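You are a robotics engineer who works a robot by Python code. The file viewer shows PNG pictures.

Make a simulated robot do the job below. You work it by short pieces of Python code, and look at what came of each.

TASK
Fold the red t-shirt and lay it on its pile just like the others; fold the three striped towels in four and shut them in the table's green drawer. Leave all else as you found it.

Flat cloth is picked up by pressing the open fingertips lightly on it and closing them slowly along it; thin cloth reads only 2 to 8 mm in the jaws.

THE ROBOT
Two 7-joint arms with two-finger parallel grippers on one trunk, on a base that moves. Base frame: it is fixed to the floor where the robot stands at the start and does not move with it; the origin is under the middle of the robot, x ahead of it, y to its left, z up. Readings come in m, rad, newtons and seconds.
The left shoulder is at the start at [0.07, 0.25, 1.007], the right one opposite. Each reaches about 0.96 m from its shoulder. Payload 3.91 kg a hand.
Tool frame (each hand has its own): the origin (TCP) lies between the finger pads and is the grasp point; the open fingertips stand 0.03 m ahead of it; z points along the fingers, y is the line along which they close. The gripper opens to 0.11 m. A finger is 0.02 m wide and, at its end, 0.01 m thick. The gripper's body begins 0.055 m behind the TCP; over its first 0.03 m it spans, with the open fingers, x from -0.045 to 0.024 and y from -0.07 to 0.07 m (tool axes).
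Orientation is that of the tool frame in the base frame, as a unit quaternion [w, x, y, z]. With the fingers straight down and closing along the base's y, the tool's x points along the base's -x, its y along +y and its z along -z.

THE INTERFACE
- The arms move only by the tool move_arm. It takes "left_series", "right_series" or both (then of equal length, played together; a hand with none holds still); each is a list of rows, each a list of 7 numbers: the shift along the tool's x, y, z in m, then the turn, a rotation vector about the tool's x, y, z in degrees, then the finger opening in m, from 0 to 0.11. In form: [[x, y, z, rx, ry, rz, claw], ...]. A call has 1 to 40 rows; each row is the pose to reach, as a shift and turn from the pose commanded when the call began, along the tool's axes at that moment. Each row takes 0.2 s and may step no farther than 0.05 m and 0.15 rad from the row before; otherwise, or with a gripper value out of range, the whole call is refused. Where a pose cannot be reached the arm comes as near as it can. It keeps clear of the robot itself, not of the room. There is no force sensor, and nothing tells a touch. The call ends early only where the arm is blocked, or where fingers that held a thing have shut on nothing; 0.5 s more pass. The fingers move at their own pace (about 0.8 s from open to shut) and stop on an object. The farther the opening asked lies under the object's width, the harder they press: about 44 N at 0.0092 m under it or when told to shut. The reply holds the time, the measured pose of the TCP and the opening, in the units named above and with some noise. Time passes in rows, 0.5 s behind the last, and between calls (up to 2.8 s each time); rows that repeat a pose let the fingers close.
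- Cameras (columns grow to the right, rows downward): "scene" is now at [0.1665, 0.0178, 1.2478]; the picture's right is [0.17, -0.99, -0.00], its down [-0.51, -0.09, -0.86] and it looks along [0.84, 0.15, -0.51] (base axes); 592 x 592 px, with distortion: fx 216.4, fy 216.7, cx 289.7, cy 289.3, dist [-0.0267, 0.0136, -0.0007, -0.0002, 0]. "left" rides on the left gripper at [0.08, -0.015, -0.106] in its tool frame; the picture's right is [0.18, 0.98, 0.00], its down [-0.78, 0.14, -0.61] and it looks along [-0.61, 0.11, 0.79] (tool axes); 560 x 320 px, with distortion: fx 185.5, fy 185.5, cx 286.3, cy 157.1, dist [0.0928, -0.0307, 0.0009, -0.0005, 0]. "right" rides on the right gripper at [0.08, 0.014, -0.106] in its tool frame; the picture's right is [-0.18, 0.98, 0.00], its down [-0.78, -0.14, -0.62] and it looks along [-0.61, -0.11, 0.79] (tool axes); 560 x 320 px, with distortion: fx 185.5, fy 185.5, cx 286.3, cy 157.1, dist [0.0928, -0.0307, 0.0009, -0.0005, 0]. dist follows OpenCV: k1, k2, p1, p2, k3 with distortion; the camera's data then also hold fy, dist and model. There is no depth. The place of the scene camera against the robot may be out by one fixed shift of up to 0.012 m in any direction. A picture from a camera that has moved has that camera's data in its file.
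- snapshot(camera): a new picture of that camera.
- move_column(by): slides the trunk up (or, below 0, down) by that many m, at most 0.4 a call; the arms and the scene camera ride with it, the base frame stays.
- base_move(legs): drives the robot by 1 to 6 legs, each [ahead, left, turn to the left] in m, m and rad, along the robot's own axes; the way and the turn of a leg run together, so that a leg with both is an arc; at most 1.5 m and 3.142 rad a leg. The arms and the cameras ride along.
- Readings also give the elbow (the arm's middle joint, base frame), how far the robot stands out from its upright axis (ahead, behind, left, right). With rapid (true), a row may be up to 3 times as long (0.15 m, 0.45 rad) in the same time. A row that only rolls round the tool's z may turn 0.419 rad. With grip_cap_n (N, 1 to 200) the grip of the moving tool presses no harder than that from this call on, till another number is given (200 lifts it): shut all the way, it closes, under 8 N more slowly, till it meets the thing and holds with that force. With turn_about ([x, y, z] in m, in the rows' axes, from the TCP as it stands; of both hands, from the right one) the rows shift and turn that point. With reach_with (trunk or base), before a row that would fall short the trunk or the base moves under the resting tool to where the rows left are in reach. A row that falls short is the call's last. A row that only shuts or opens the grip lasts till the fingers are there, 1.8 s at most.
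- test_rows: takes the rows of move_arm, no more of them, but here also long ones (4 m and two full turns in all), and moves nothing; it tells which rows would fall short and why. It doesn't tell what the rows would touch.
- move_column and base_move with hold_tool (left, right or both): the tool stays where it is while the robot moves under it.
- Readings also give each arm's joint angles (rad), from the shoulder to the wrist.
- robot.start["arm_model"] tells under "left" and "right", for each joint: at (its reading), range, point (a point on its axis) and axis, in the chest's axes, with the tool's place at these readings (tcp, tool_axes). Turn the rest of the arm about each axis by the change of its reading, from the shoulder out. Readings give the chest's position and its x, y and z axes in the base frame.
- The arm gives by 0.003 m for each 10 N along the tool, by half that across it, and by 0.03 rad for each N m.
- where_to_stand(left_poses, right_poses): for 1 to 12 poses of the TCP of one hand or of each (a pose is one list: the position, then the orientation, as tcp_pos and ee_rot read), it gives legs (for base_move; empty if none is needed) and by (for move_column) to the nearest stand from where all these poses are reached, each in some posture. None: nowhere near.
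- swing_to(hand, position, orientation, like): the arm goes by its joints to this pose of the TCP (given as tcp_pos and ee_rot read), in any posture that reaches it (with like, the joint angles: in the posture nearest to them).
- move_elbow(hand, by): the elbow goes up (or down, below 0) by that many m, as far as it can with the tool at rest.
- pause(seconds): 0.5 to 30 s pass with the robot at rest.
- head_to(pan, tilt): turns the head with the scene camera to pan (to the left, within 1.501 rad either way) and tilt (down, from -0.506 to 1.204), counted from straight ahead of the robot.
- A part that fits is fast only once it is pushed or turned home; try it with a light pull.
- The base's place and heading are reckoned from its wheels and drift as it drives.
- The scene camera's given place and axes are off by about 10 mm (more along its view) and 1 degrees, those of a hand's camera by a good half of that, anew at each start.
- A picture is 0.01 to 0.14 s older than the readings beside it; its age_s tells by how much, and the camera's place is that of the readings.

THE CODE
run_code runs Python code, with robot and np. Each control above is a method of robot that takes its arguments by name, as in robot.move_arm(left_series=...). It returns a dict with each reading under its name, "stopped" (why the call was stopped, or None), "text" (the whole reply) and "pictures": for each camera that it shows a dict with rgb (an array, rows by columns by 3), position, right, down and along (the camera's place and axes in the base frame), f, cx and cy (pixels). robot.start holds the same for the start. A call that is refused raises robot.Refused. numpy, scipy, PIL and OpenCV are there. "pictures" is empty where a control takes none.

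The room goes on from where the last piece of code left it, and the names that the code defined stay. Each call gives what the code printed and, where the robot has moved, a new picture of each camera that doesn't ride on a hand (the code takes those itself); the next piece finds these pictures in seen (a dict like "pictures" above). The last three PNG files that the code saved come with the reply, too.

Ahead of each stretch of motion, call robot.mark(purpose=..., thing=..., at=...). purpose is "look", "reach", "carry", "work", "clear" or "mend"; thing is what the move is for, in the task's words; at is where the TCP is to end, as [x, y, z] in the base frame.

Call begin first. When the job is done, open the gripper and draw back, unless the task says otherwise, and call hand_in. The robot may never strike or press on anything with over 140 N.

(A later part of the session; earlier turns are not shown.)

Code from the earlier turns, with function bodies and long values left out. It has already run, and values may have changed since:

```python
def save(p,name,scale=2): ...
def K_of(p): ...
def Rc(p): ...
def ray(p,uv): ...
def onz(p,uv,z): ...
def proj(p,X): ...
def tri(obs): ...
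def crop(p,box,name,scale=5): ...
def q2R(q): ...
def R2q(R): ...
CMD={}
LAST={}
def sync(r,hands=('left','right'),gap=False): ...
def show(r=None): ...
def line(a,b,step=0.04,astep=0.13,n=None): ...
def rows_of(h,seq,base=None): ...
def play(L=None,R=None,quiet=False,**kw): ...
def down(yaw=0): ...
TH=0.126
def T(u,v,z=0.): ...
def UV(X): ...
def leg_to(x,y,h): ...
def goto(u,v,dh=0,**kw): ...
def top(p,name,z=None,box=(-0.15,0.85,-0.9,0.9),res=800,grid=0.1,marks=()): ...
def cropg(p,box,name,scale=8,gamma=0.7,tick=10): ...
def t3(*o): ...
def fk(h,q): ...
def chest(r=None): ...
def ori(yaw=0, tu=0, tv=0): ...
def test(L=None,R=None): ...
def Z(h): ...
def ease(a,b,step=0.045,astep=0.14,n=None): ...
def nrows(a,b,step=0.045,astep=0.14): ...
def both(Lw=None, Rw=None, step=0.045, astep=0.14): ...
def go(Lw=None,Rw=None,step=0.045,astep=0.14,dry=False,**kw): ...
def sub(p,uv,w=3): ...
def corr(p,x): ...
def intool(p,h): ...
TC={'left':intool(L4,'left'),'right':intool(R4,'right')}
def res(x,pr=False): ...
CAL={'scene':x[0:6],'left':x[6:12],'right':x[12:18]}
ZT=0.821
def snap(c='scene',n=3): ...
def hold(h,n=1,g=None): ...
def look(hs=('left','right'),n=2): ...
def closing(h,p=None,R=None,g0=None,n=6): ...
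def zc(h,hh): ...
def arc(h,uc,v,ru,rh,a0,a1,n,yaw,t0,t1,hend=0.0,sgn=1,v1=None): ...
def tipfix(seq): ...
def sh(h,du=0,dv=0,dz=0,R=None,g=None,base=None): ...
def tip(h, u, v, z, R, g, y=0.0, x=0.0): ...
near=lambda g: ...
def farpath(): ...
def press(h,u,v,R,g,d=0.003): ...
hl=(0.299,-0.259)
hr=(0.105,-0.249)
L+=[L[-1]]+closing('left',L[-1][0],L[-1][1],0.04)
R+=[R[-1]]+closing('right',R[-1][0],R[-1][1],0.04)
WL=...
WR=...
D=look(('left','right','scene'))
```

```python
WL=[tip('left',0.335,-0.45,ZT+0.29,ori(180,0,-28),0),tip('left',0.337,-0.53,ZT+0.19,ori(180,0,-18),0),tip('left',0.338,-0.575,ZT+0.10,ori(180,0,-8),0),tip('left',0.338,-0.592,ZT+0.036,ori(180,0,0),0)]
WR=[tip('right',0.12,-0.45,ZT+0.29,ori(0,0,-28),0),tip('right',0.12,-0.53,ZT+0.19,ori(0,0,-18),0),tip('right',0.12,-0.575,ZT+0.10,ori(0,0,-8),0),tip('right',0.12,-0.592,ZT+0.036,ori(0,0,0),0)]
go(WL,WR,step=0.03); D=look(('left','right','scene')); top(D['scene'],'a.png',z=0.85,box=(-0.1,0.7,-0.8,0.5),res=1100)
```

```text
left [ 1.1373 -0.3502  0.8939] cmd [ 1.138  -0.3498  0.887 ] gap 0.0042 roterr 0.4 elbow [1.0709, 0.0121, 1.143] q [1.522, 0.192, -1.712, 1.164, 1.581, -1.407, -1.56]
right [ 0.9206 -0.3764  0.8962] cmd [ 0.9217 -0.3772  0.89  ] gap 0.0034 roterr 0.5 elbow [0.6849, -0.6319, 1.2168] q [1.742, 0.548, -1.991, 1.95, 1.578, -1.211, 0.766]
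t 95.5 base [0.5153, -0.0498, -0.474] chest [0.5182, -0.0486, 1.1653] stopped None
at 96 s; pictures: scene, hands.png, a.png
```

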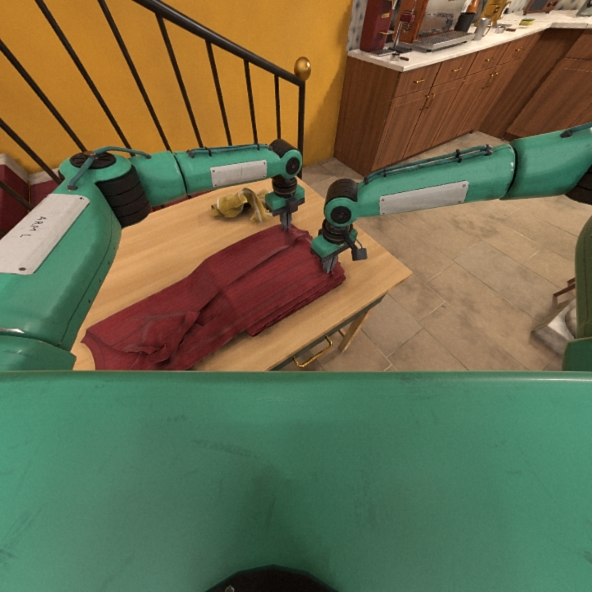

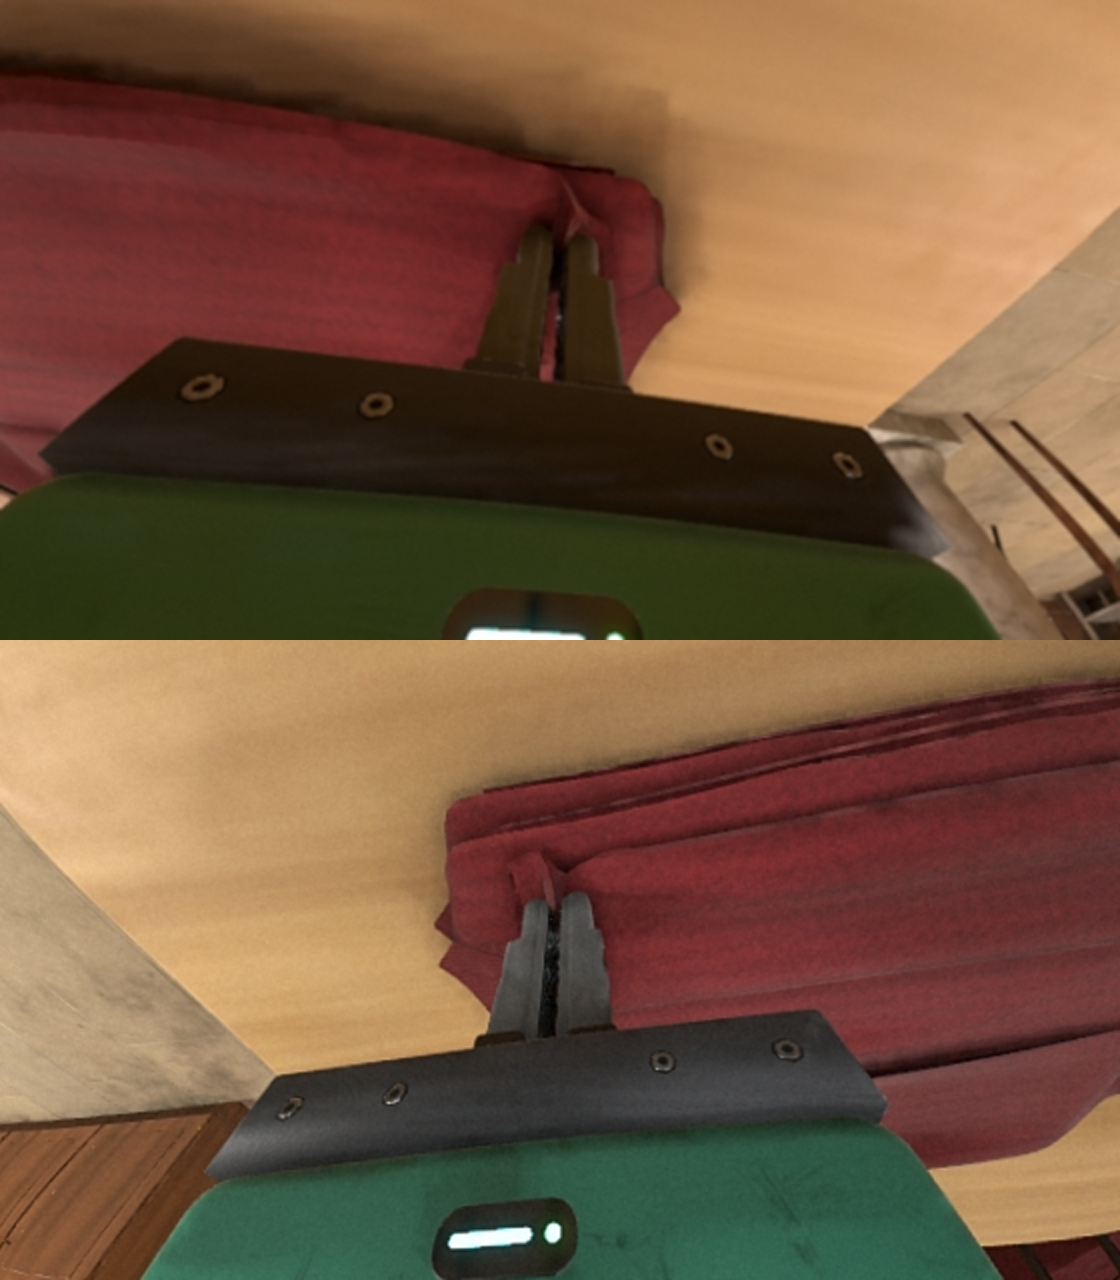

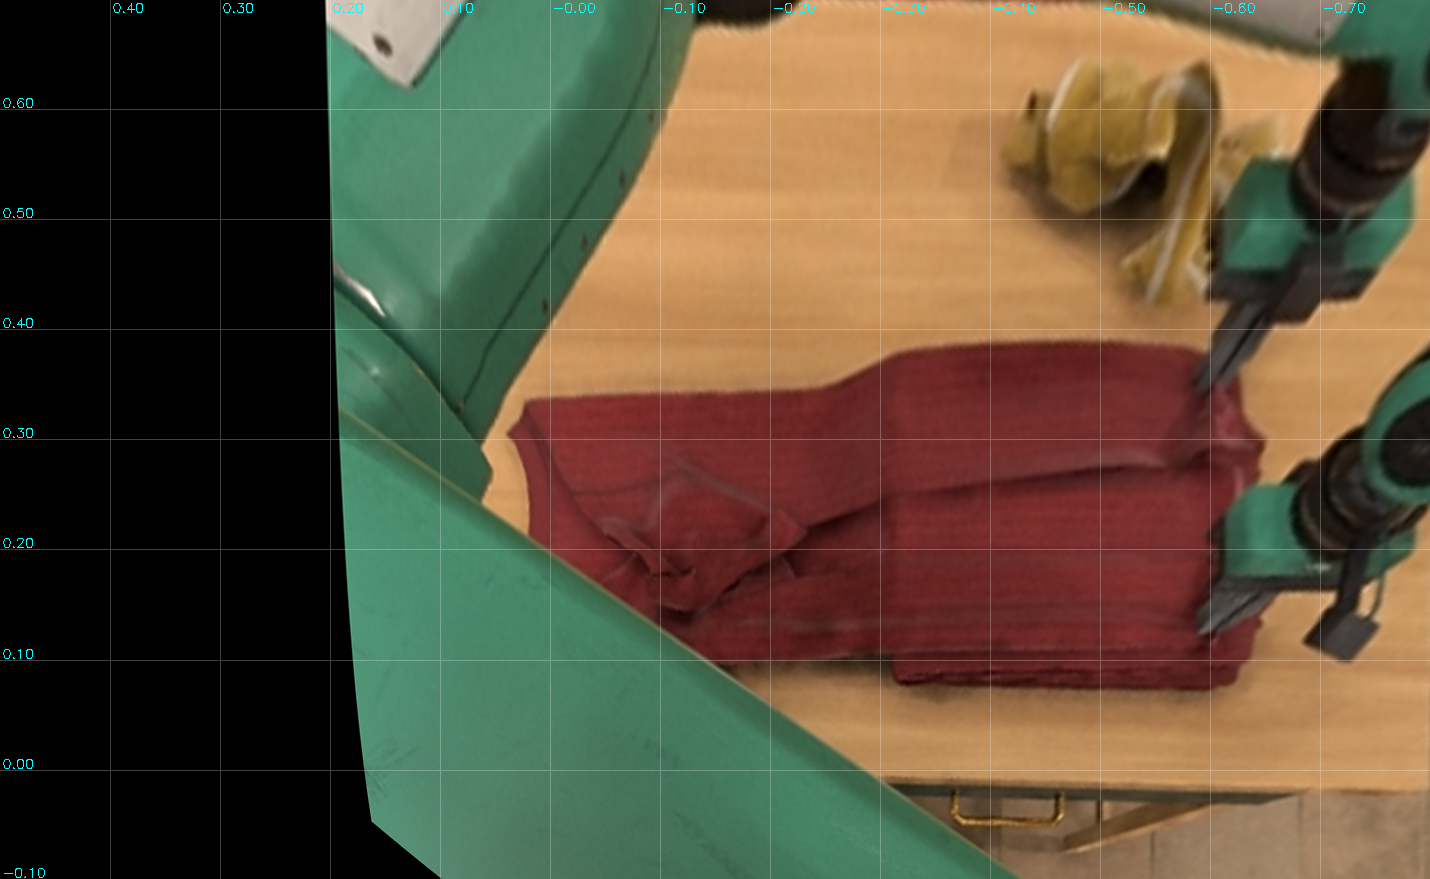

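```python
robot.mark(purpose='clear',thing='red t-shirt',at=sh('left',0,0,0.11)[0].tolist())
L=[sh('left',-0.002,0,0.009)]+[sh('left',-0.003,-g/2+0.002,0.009,g=g) for g in(0.015,0.028,0.04,0.04)]+[sh('left',-0.003,-0.02,z,g=0.04) for z in(0.025,0.06,0.10)]
R=[sh('right',-0.003,0,0.008)]+[sh('right',-0.004,-g/2+0.002,0.008,g=g) for g in(0.015,0.028,0.04,0.04)]+[sh('right',-0.004,-0.02,z,g=0.04) for z in(0.025,0.06,0.10)]
play(L,R); D=look(('left','right','scene')); top(D['scene'],'a.png',z=0.86,box=(-0.1,0.7,-0.8,0.5),res=1100)
```

```text
left [ 1.1368 -0.3702  0.9868] cmd [ 1.1376 -0.37    0.987 ] gap 0.0398 roterr 0.4 elbow [1.0651, -0.0042, 1.1909] q [1.639, 0.15, -1.651, 1.119, 1.663, -1.539, -1.578]
right [ 0.92   -0.3974  0.9899] cmd [ 0.9203 -0.3976  0.99  ] gap 0.0398 roterr 0.3 elbow [0.6521, -0.641, 1.267] q [1.897, 0.616, -1.916, 1.967, 1.756, -1.332, 0.679]
t 98.5 base [0.5153, -0.0499, -0.474] chest [0.5208, -0.0505, 1.1645] stopped None
at 99 s; pictures: scene, hands.png, a.png
```

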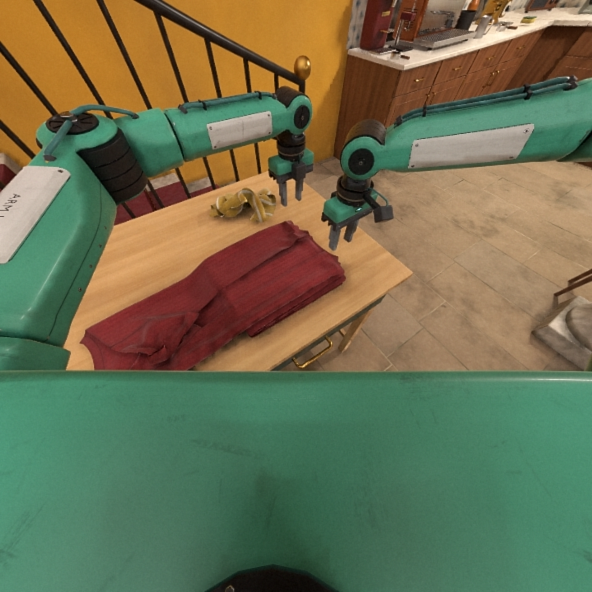

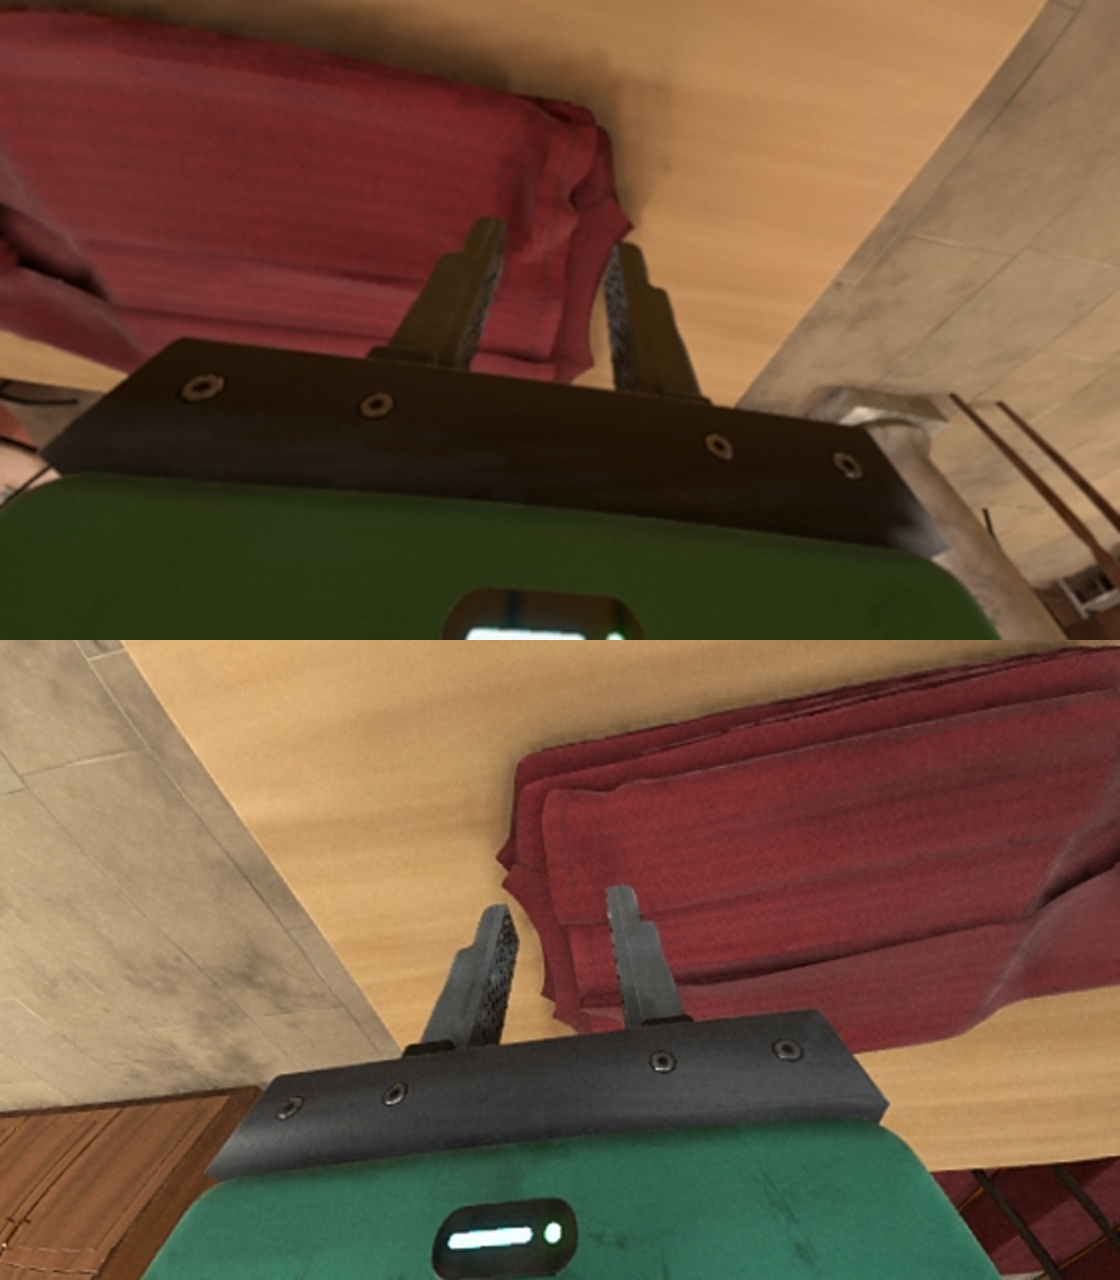

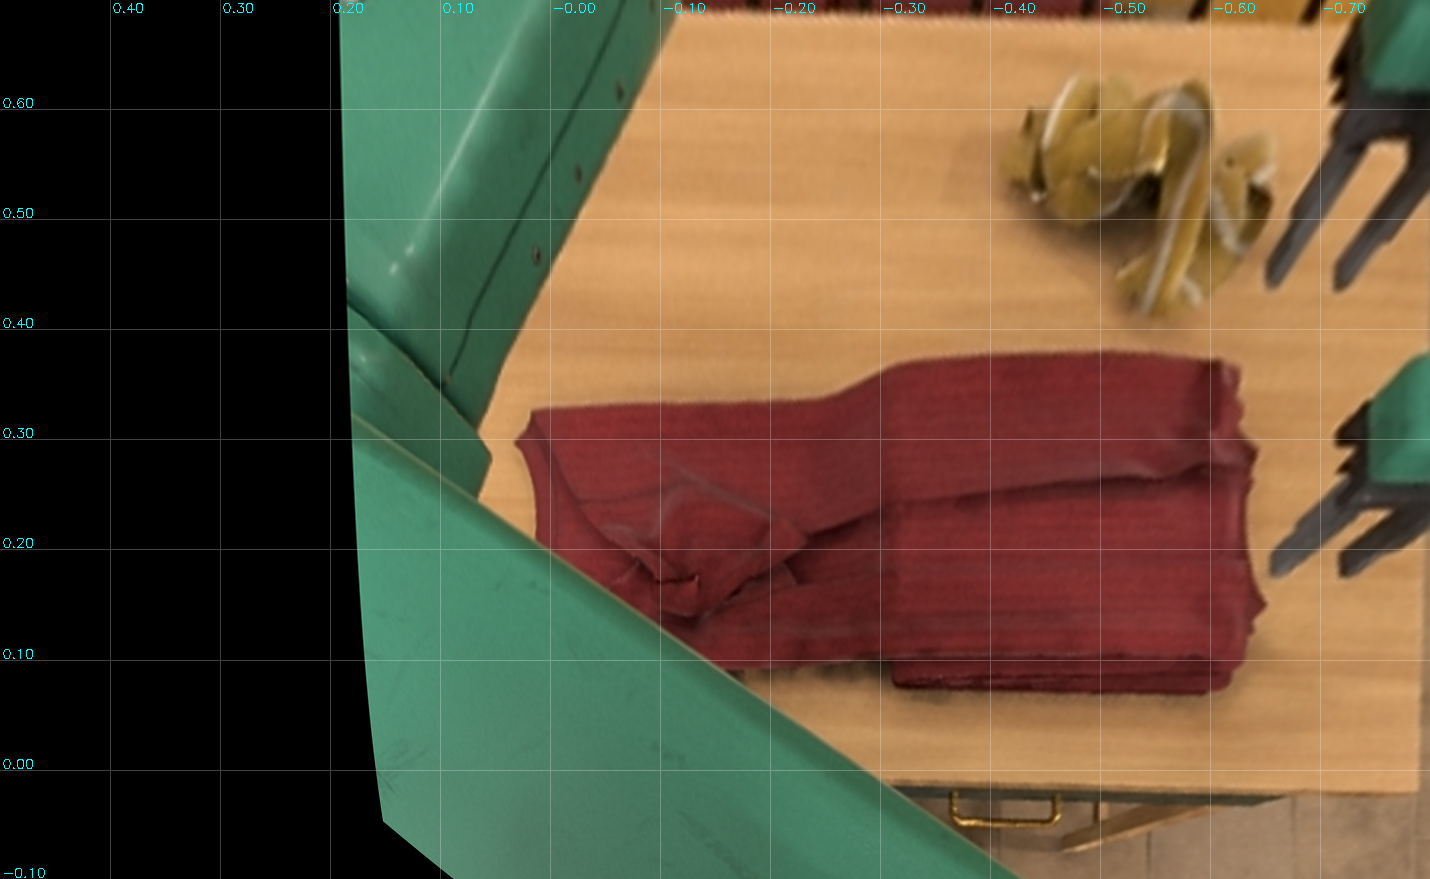

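```python
def camat(h,pos,R):
    q=corr(TC[h],CAL[h]); o=dict(q); o['position']=np.array(pos)+R.apply(q['position'])
    for k in('right','down','along'): o[k]=R.apply(q[k])
    return o
c=camat('right',[1.2272,0.0103,0.9453],ori(96,-28))
for uv in[(472,215),(515,282),(523,140),(558,125)]:
    d=ray(c,uv)[0]; o=UV(c['position']); dd=UV(c['position']+d)-o
    print(uv,[ (o+dd*(u-o[0])/dd[0]).round(3).tolist() for u in(-0.055,-0.1,-0.2)])
robot.mark(purpose='reach',thing='red t-shirt',at=T(0.345,0.01,0.89).tolist())
goto(-0.25,0.17,np.radians(-33)); show()
print(UV(CMD['left'][0]),UV(CMD['right'][0]))
D=look(('left','right','scene')); top(D['scene'],'a.png',box=(-0.1,0.7,-0.8,0.5),res=1100)
```

```text
(472, 215) [[-0.055, 0.156, 0.978], [-0.1, 0.195, 0.973], [-0.2, 0.28, 0.962]]
(515, 282) [[-0.055, 0.266, 1.117], [-0.1, 0.313, 1.123], [-0.2, 0.418, 1.137]]
(523, 140) [[-0.055, -0.076, 0.964], [-0.1, -0.057, 0.957], [-0.2, -0.012, 0.944]]
(558, 125) [[-0.055, -0.123, 0.99], [-0.1, -0.106, 0.986], [-0.2, -0.07, 0.976]]
base uv [-0.2411  0.1684  0.    ] -0.571
left [1.0918 0.0298 0.9873] cmd [1.0918 0.0298 0.9873] gap 0.0398 roterr 0.0 elbow [1.0091, 0.394, 1.191] q [1.639, 0.15, -1.651, 1.119, 1.663, -1.539, -1.578]
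right [ 0.8757 -0.003   0.9906] cmd [ 0.8757 -0.003   0.9906] gap 0.0398 roterr 0.0 elbow [0.6151, -0.2551, 1.267] q [1.897, 0.614, -1.916, 1.969, 1.756, -1.332, 0.681]
t 101.3 base [0.4679, 0.3318, -0.445] chest [0.4667, 0.3314, 1.1646] stopped None
[ 0.3399 -0.2096  0.9873] [ 0.1213 -0.215   0.9906]
at 101 s; pictures: scene, hands.png, a.png
```

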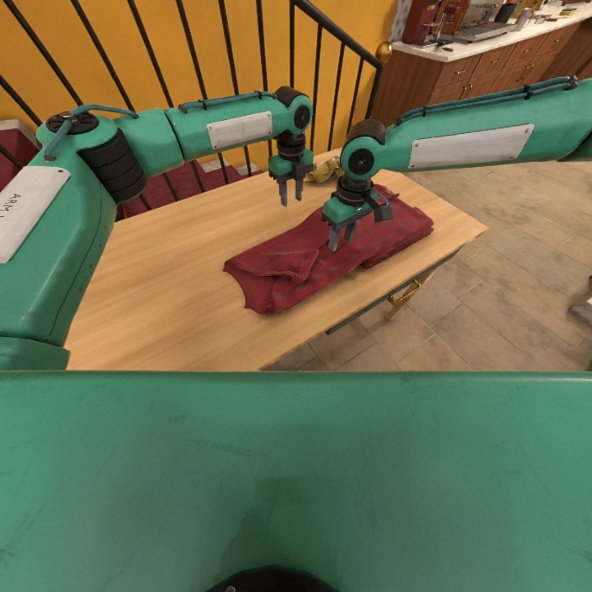

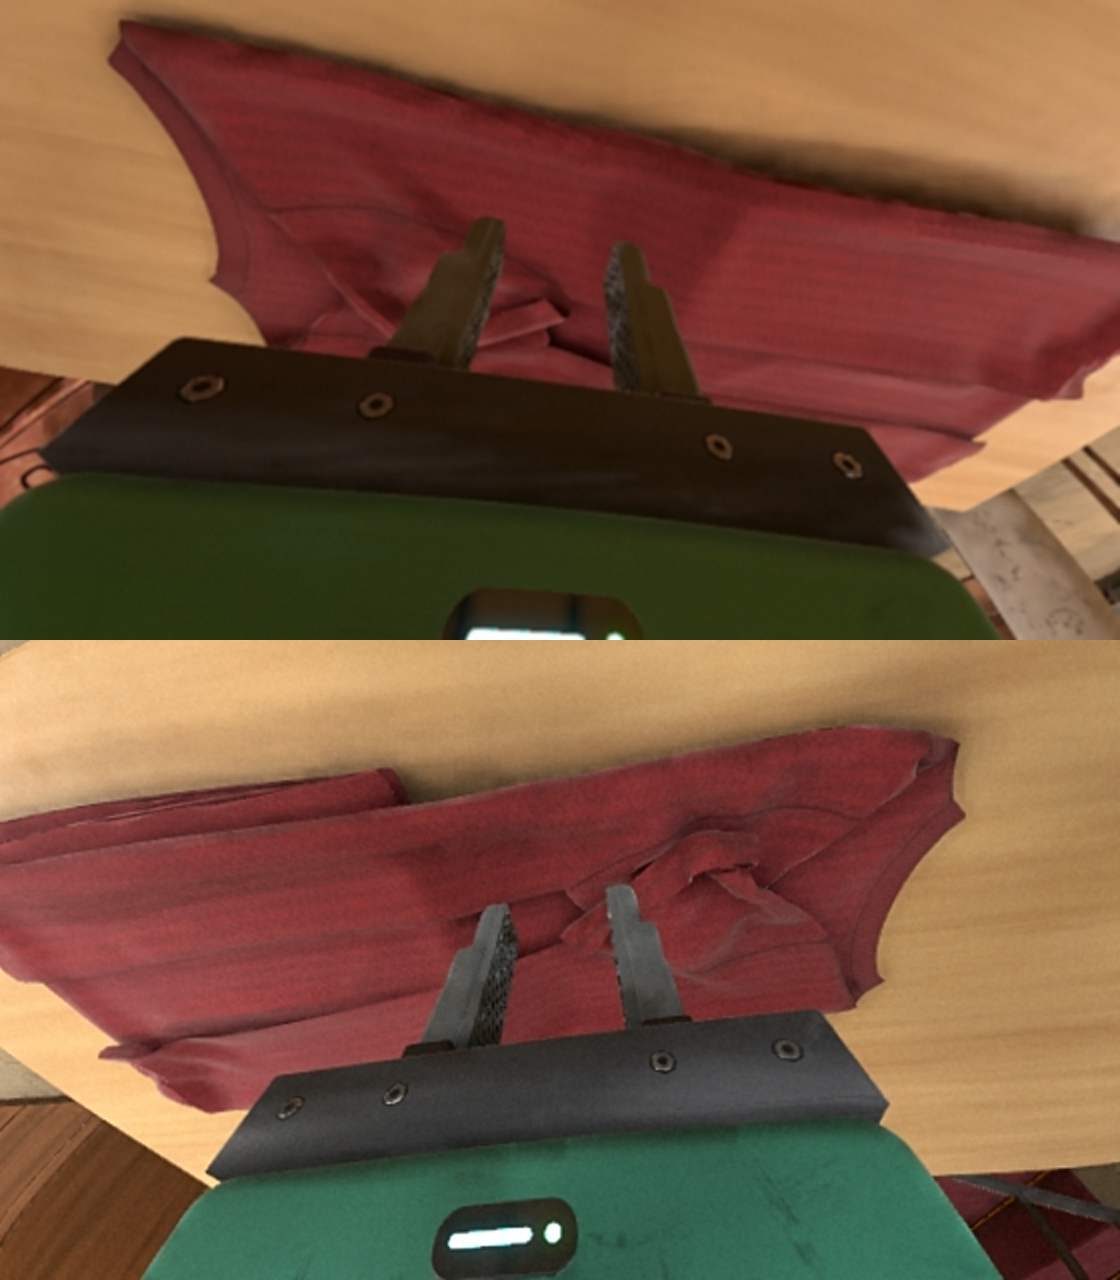

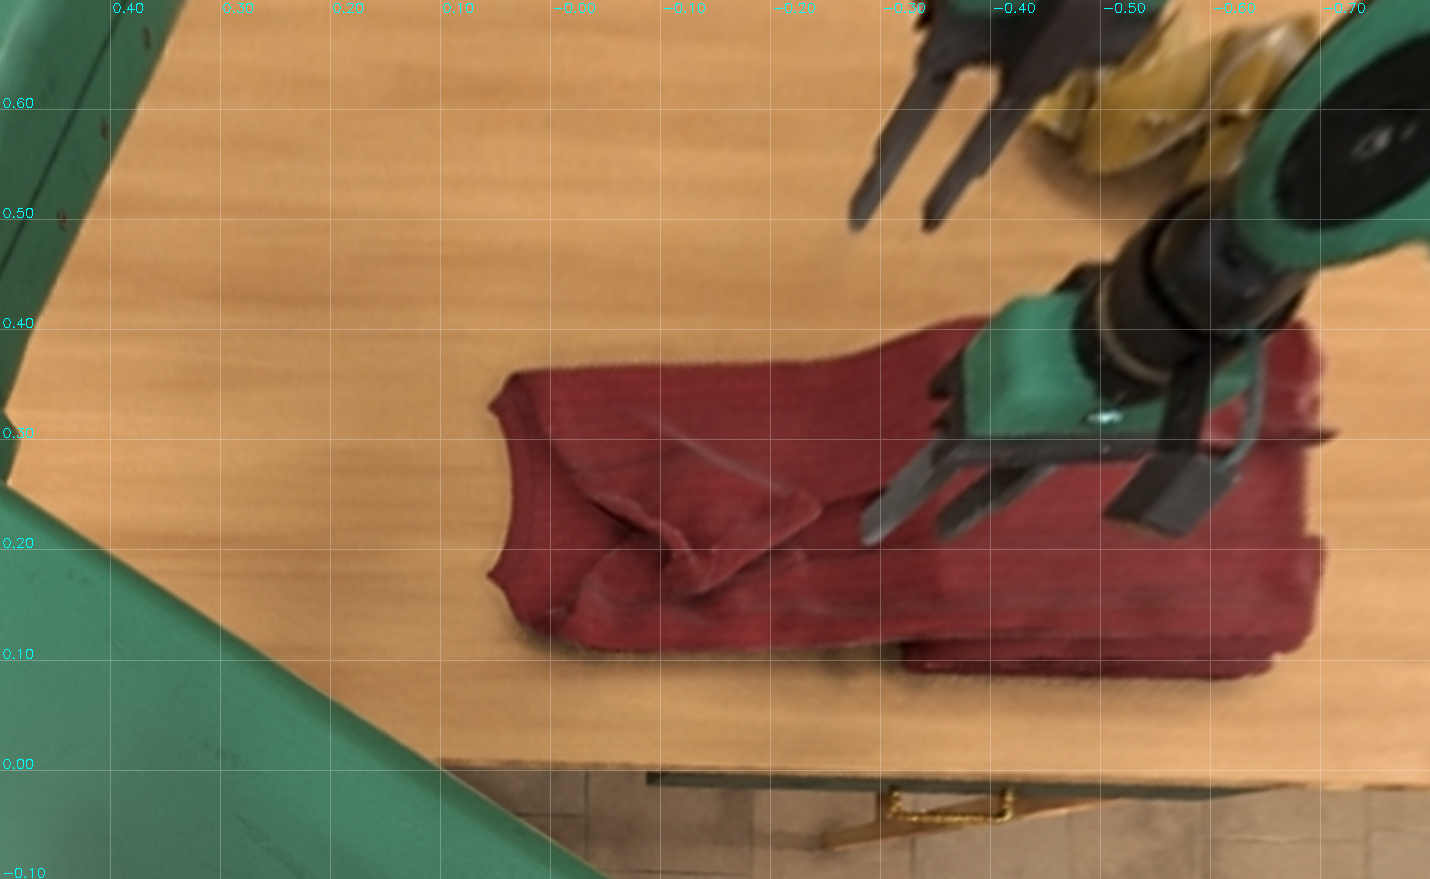

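```python
sl=(0.348,0.008); sr=(0.134,0.003)
oL=lambda tv:ori(-90,-5,tv); oR=lambda tv:ori(-90,5,tv)
WL=[tip('left',*sl,ZT+0.045,oL(-20),0.035)]; WR=[tip('right',*sr,ZT+0.045,oR(-20),0.035)]
CL=[tip('left',*sl,ZT,oL(-20),0.0),tip('left',0.35,-0.03,ZT+0.14,oL(-5),0),tip('left',0.35,-0.11,ZT+0.26,oL(15),0)]
CR=[tip('right',*sr,ZT,oR(-20),0.0),tip('right',0.13,-0.03,ZT+0.14,oR(-5),0),tip('right',0.13,-0.11,ZT+0.26,oR(15),0)]
r=test(WL+CL,WR+CR)
if 'every' in r['text']:
    go(WL,WR); D=look(('left','right','scene'))
    top(D['left'],'a.png',z=ZT+0.004,box=(0.2,0.45,-0.15,0.15),res=2500,grid=0.02)
    top(D['right'],'b.png',z=ZT+0.004,box=(0.03,0.28,-0.15,0.15),res=2500,grid=0.02)
```

```text
every row is in reach
left [1.0746 0.2563 0.8934] cmd [1.0738 0.2572 0.8941] gap 0.0368 roterr 0.2 elbow [1.0019, 0.6819, 1.128] q [1.436, 0.885, -1.637, 1.841, 1.546, -1.08, -0.065]
right [0.8567 0.2236 0.8967] cmd [0.857  0.2247 0.8971] gap 0.0338 roterr 0.1 elbow [0.792, -0.0428, 1.243] q [1.787, -0.084, -1.977, 1.941, 1.482, -1.431, 3.011]
t 105.1 base [0.468, 0.3317, -0.445] chest [0.4672, 0.3335, 1.165] stopped None
at 105 s; pictures: scene, hands.png, a.png, b.png
```

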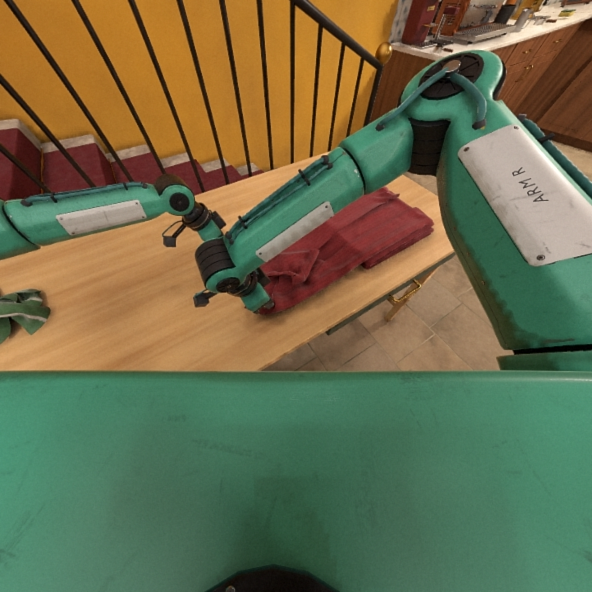

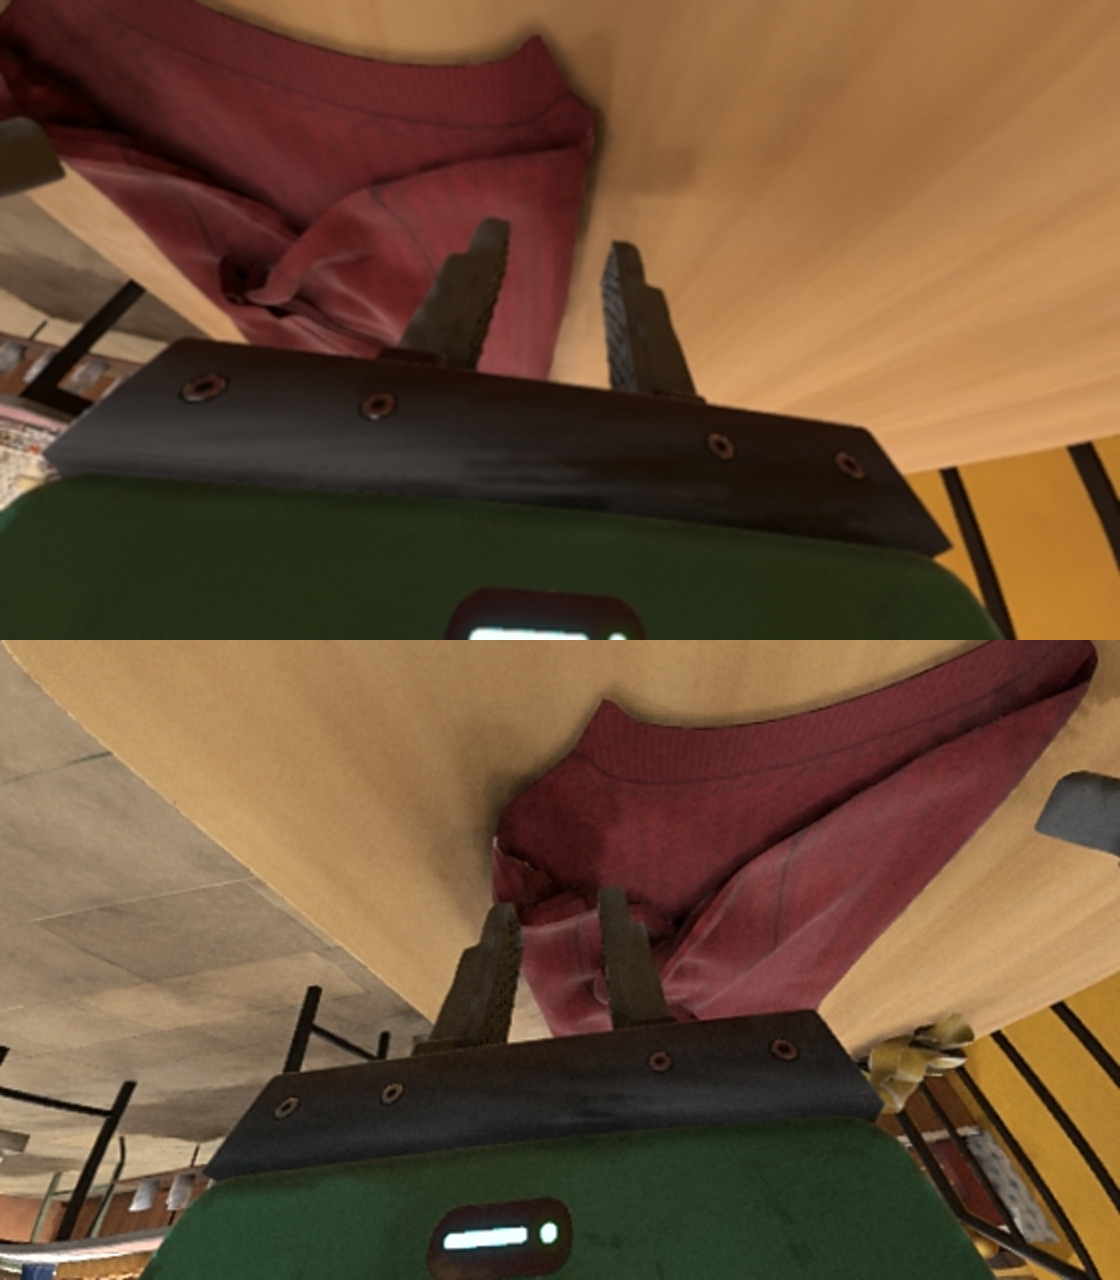

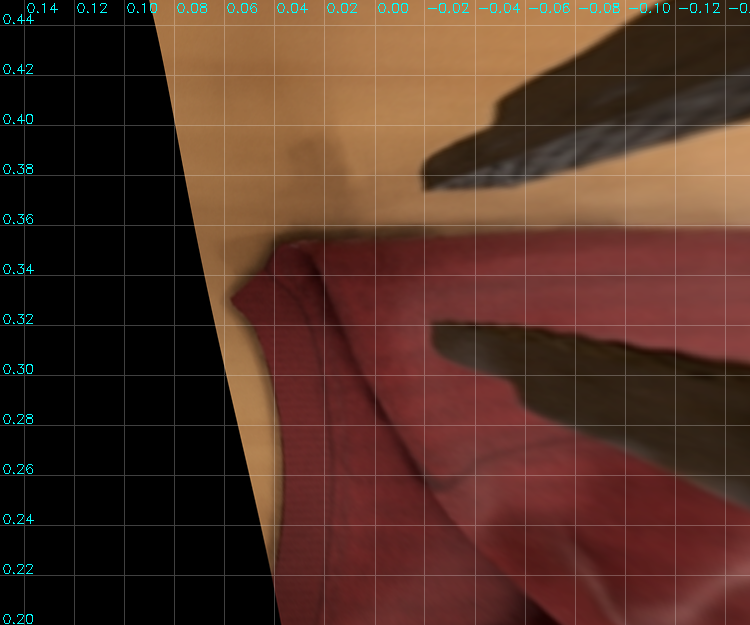

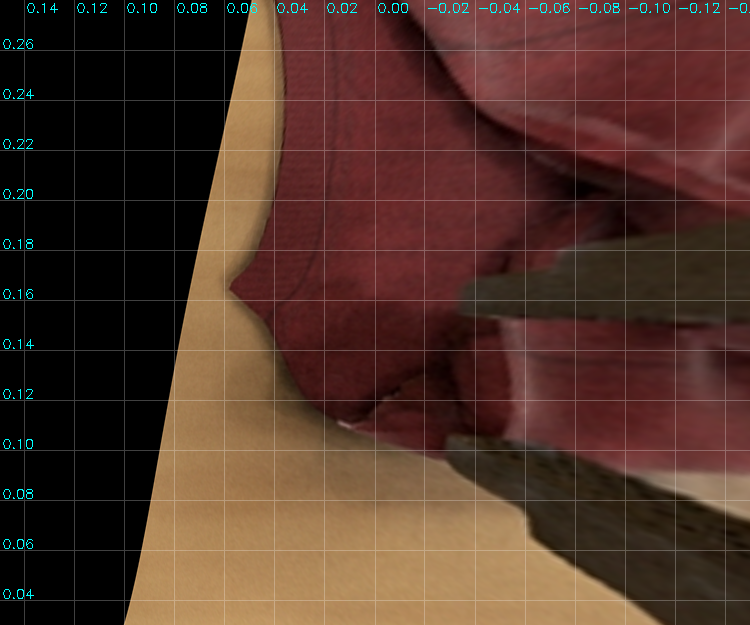

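```python
sl=(0.343,0.016); sr=(0.119,0.006)
oR=lambda tv:ori(-84,5,tv)
def lowz(R,g):  # how far the lowest fingertip corner lies under the fingertips' centre
    return -min(R.apply([x,y,0])[2] for x in(-.01,.01) for y in(-g/2-.01,g/2+.01))
def pressd(h,u,v,R,g,d): return tip(h,u,v,ZT-0.001+lowz(R,g)-d,R,g)
robot.mark(purpose='reach',thing='red t-shirt',at=pressd('left',*sl,oL(-20),0.037,0.003)[0].tolist())
L,R=both([tip('left',*sl,ZT+0.025,oL(-20),0.037),pressd('left',*sl,oL(-20),0.037,0.003)],[tip('right',*sr,ZT+0.028,oR(-20),0.04),pressd('right',*sr,oR(-20),0.04,0.003)],step=[0.03,0.012])
play(L,R); D=look(('left','right'))
```

```text
left [1.068  0.2638 0.8528] cmd [1.0678 0.2645 0.8509] gap 0.0368 roterr 0.4 elbow [0.9991, 0.685, 1.115] q [1.388, 0.89, -1.684, 1.84, 1.492, -1.005, -0.066]
right [0.8417 0.225  0.855 ] cmd [0.8418 0.2258 0.853 ] gap 0.0399 roterr 0.2 elbow [0.799, -0.035, 1.2159] q [1.723, -0.112, -2.047, 1.948, 1.403, -1.401, 2.969]
t 106.2 base [0.468, 0.3317, -0.445] chest [0.4665, 0.3337, 1.1651] stopped None
at 106 s; pictures: scene, hands.png
```

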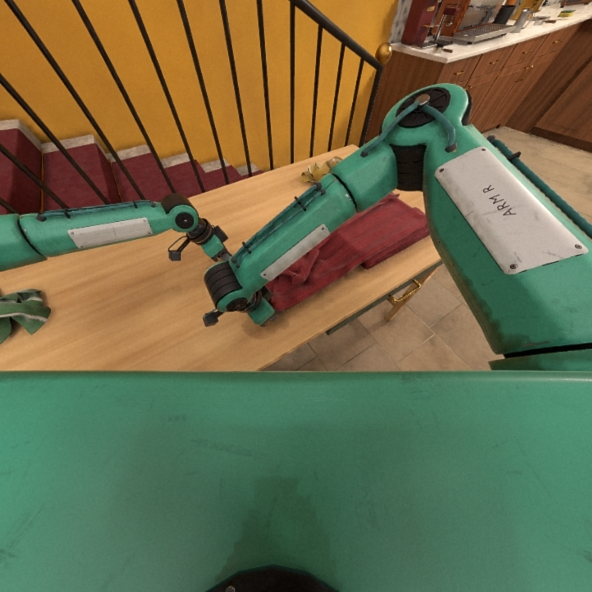

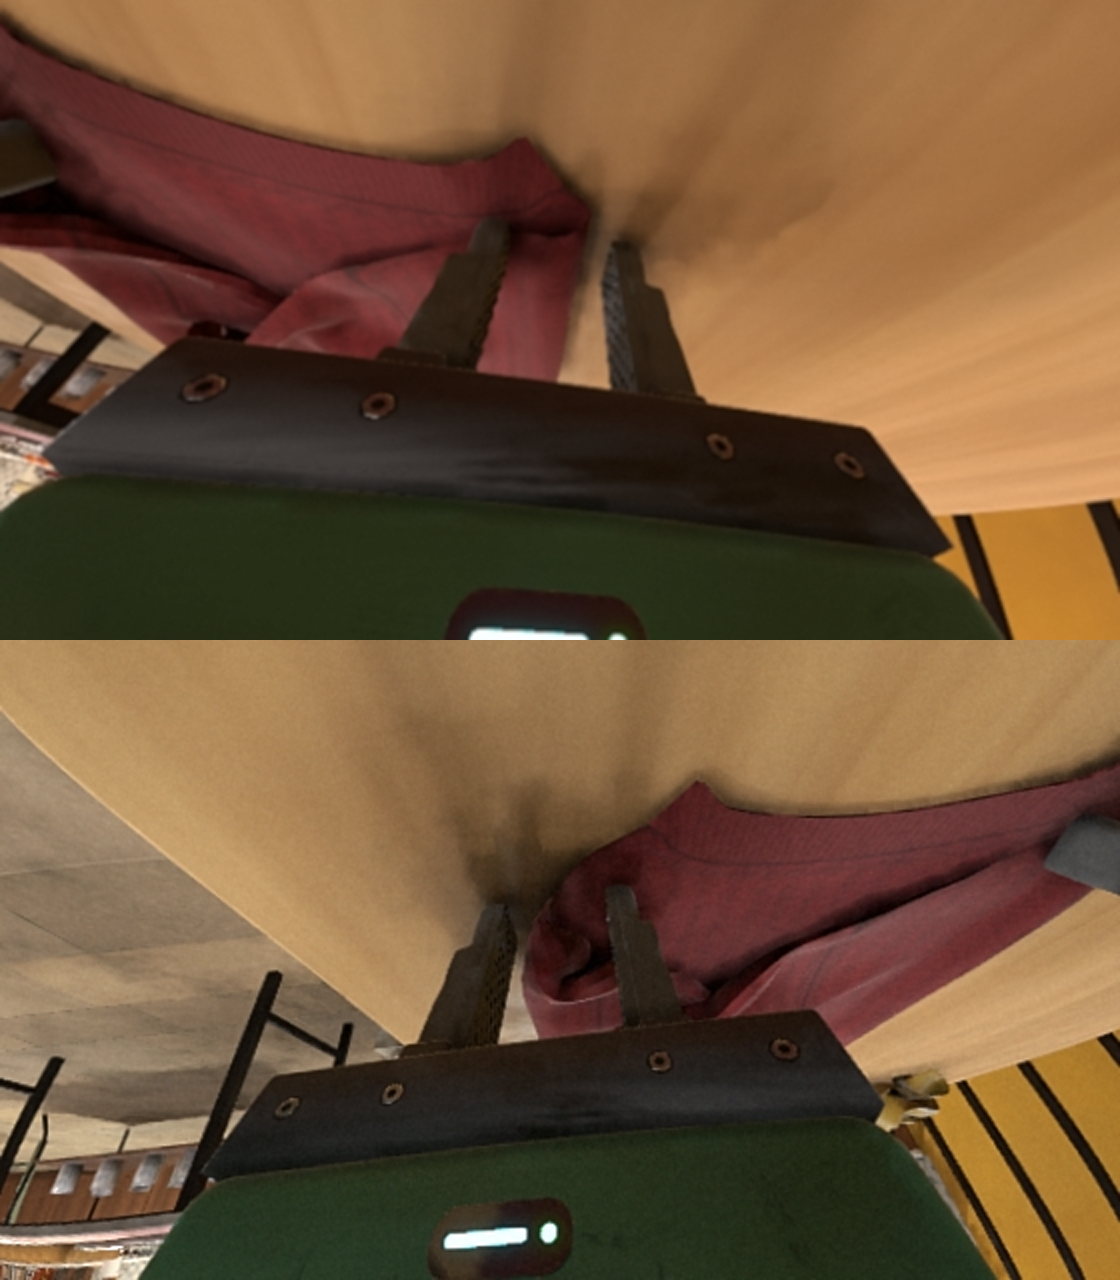

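```python
robot.mark(purpose='work',thing='red t-shirt',at=T(0.335,-0.61,0.92).tolist())
n=6
L=[sh('left',-0.012*k,0,-0.0015*k,g=0.037*(1-k)) for k in np.linspace(0,1,n+1)[1:]]; L+=[L[-1]]
R=[sh('right',0.013*k,0,-0.0015*k,g=0.04*(1-k)) for k in np.linspace(0,1,n+1)[1:]]; R+=[R[-1]]
r=play(L,R,quiet=True); print(r['left_finger_gap'],r['right_finger_gap'])
if min(r['left_finger_gap'],r['right_finger_gap'])>0.0015:
    go([tip('left',0.333,-0.005,ZT+0.10,oL(-10),0)],[tip('right',0.127,-0.012,ZT+0.10,oR(-10),0)],step=0.03)
D=look(('left','right','scene'))
```

```text
0.0036 0.0027
left [1.0621 0.2373 0.9502] cmd [1.0612 0.2374 0.9504] gap 0.0036 roterr 0.4 elbow [1.018, 0.6399, 1.1662] q [1.58, 0.775, -1.649, 1.815, 1.641, -1.316, 0.03]
right [0.8534 0.203  0.9529] cmd [0.8526 0.2039 0.9534] gap 0.0026 roterr 0.2 elbow [0.7579, -0.107, 1.2668] q [1.843, 0.098, -1.866, 2.035, 1.566, -1.365, 2.805]
t 109.4 base [0.4679, 0.3317, -0.445] chest [0.4675, 0.3336, 1.1649] stopped None
at 110 s; pictures: scene, hands.png
```

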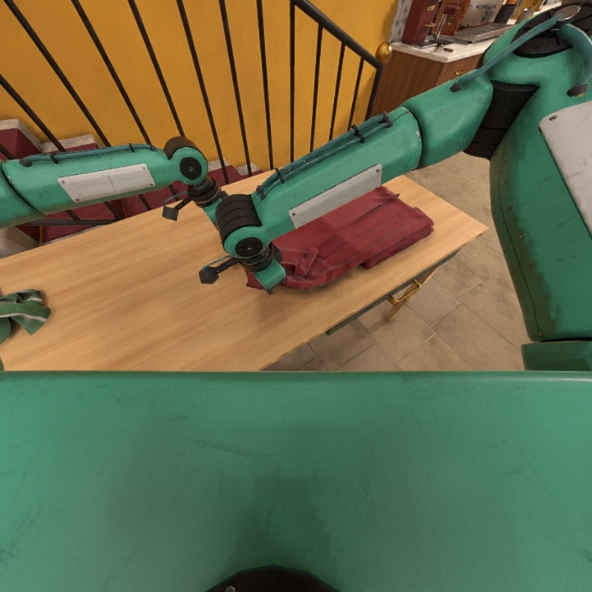

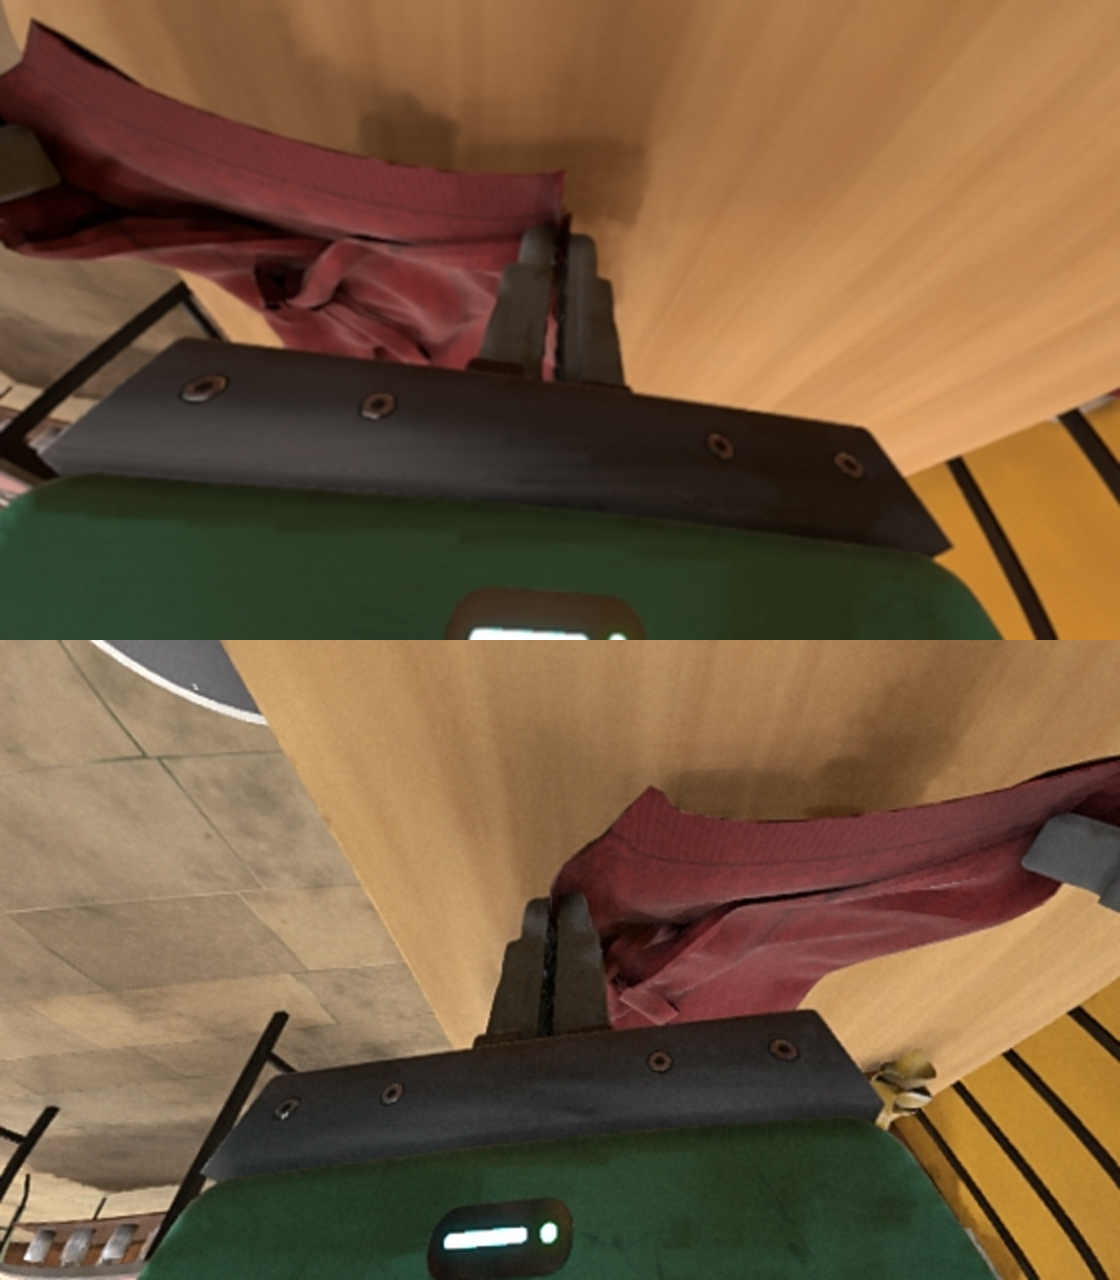

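```python
WL=[tip('left',0.335,-0.065,ZT+0.215,oL(5),0),tip('left',0.336,-0.135,ZT+0.275,oL(20),0)]
WR=[tip('right',0.128,-0.07,ZT+0.215,oR(5),0),tip('right',0.129,-0.14,ZT+0.275,oR(20),0)]
r=go(WL,WR,step=0.035,dry=True)
if 'every' in r['text']:
    go(WL,WR,step=0.035,quiet=True)
    b=UV([*LAST['robot x, y, heading'][:2],0]); hd=LAST['robot x, y, heading'][2]-TH
    goto(b[0],b[1]-0.31,hd); show(); print(UV(CMD['left'][0]),UV(CMD['right'][0]))
    D=look(('left','right','scene'))
```

```text
every row is in reach
base uv [-0.2451 -0.1372  0.    ] -0.5640000000000001
left [ 1.1241 -0.2081  1.123 ] cmd [ 1.1241 -0.2081  1.123 ] gap 0.0036 roterr 0.0 elbow [1.0231, 0.0841, 1.297] q [1.92, 0.096, -1.843, 0.995, 2.016, -1.925, -0.145]
right [ 0.9155 -0.2419  1.1259] cmd [ 0.9155 -0.2419  1.1259] gap 0.0026 roterr 0.0 elbow [0.6482, -0.5669, 1.2561] q [1.85, 0.661, -1.525, 1.932, 2.054, -1.398, 2.182]
t 115.2 base [0.5024, 0.0281, -0.438] chest [0.5077, 0.0267, 1.1645] stopped None
[ 0.342  -0.4496  1.123 ] [ 0.1308 -0.457   1.1259]
at 115 s; pictures: scene, hands.png
```

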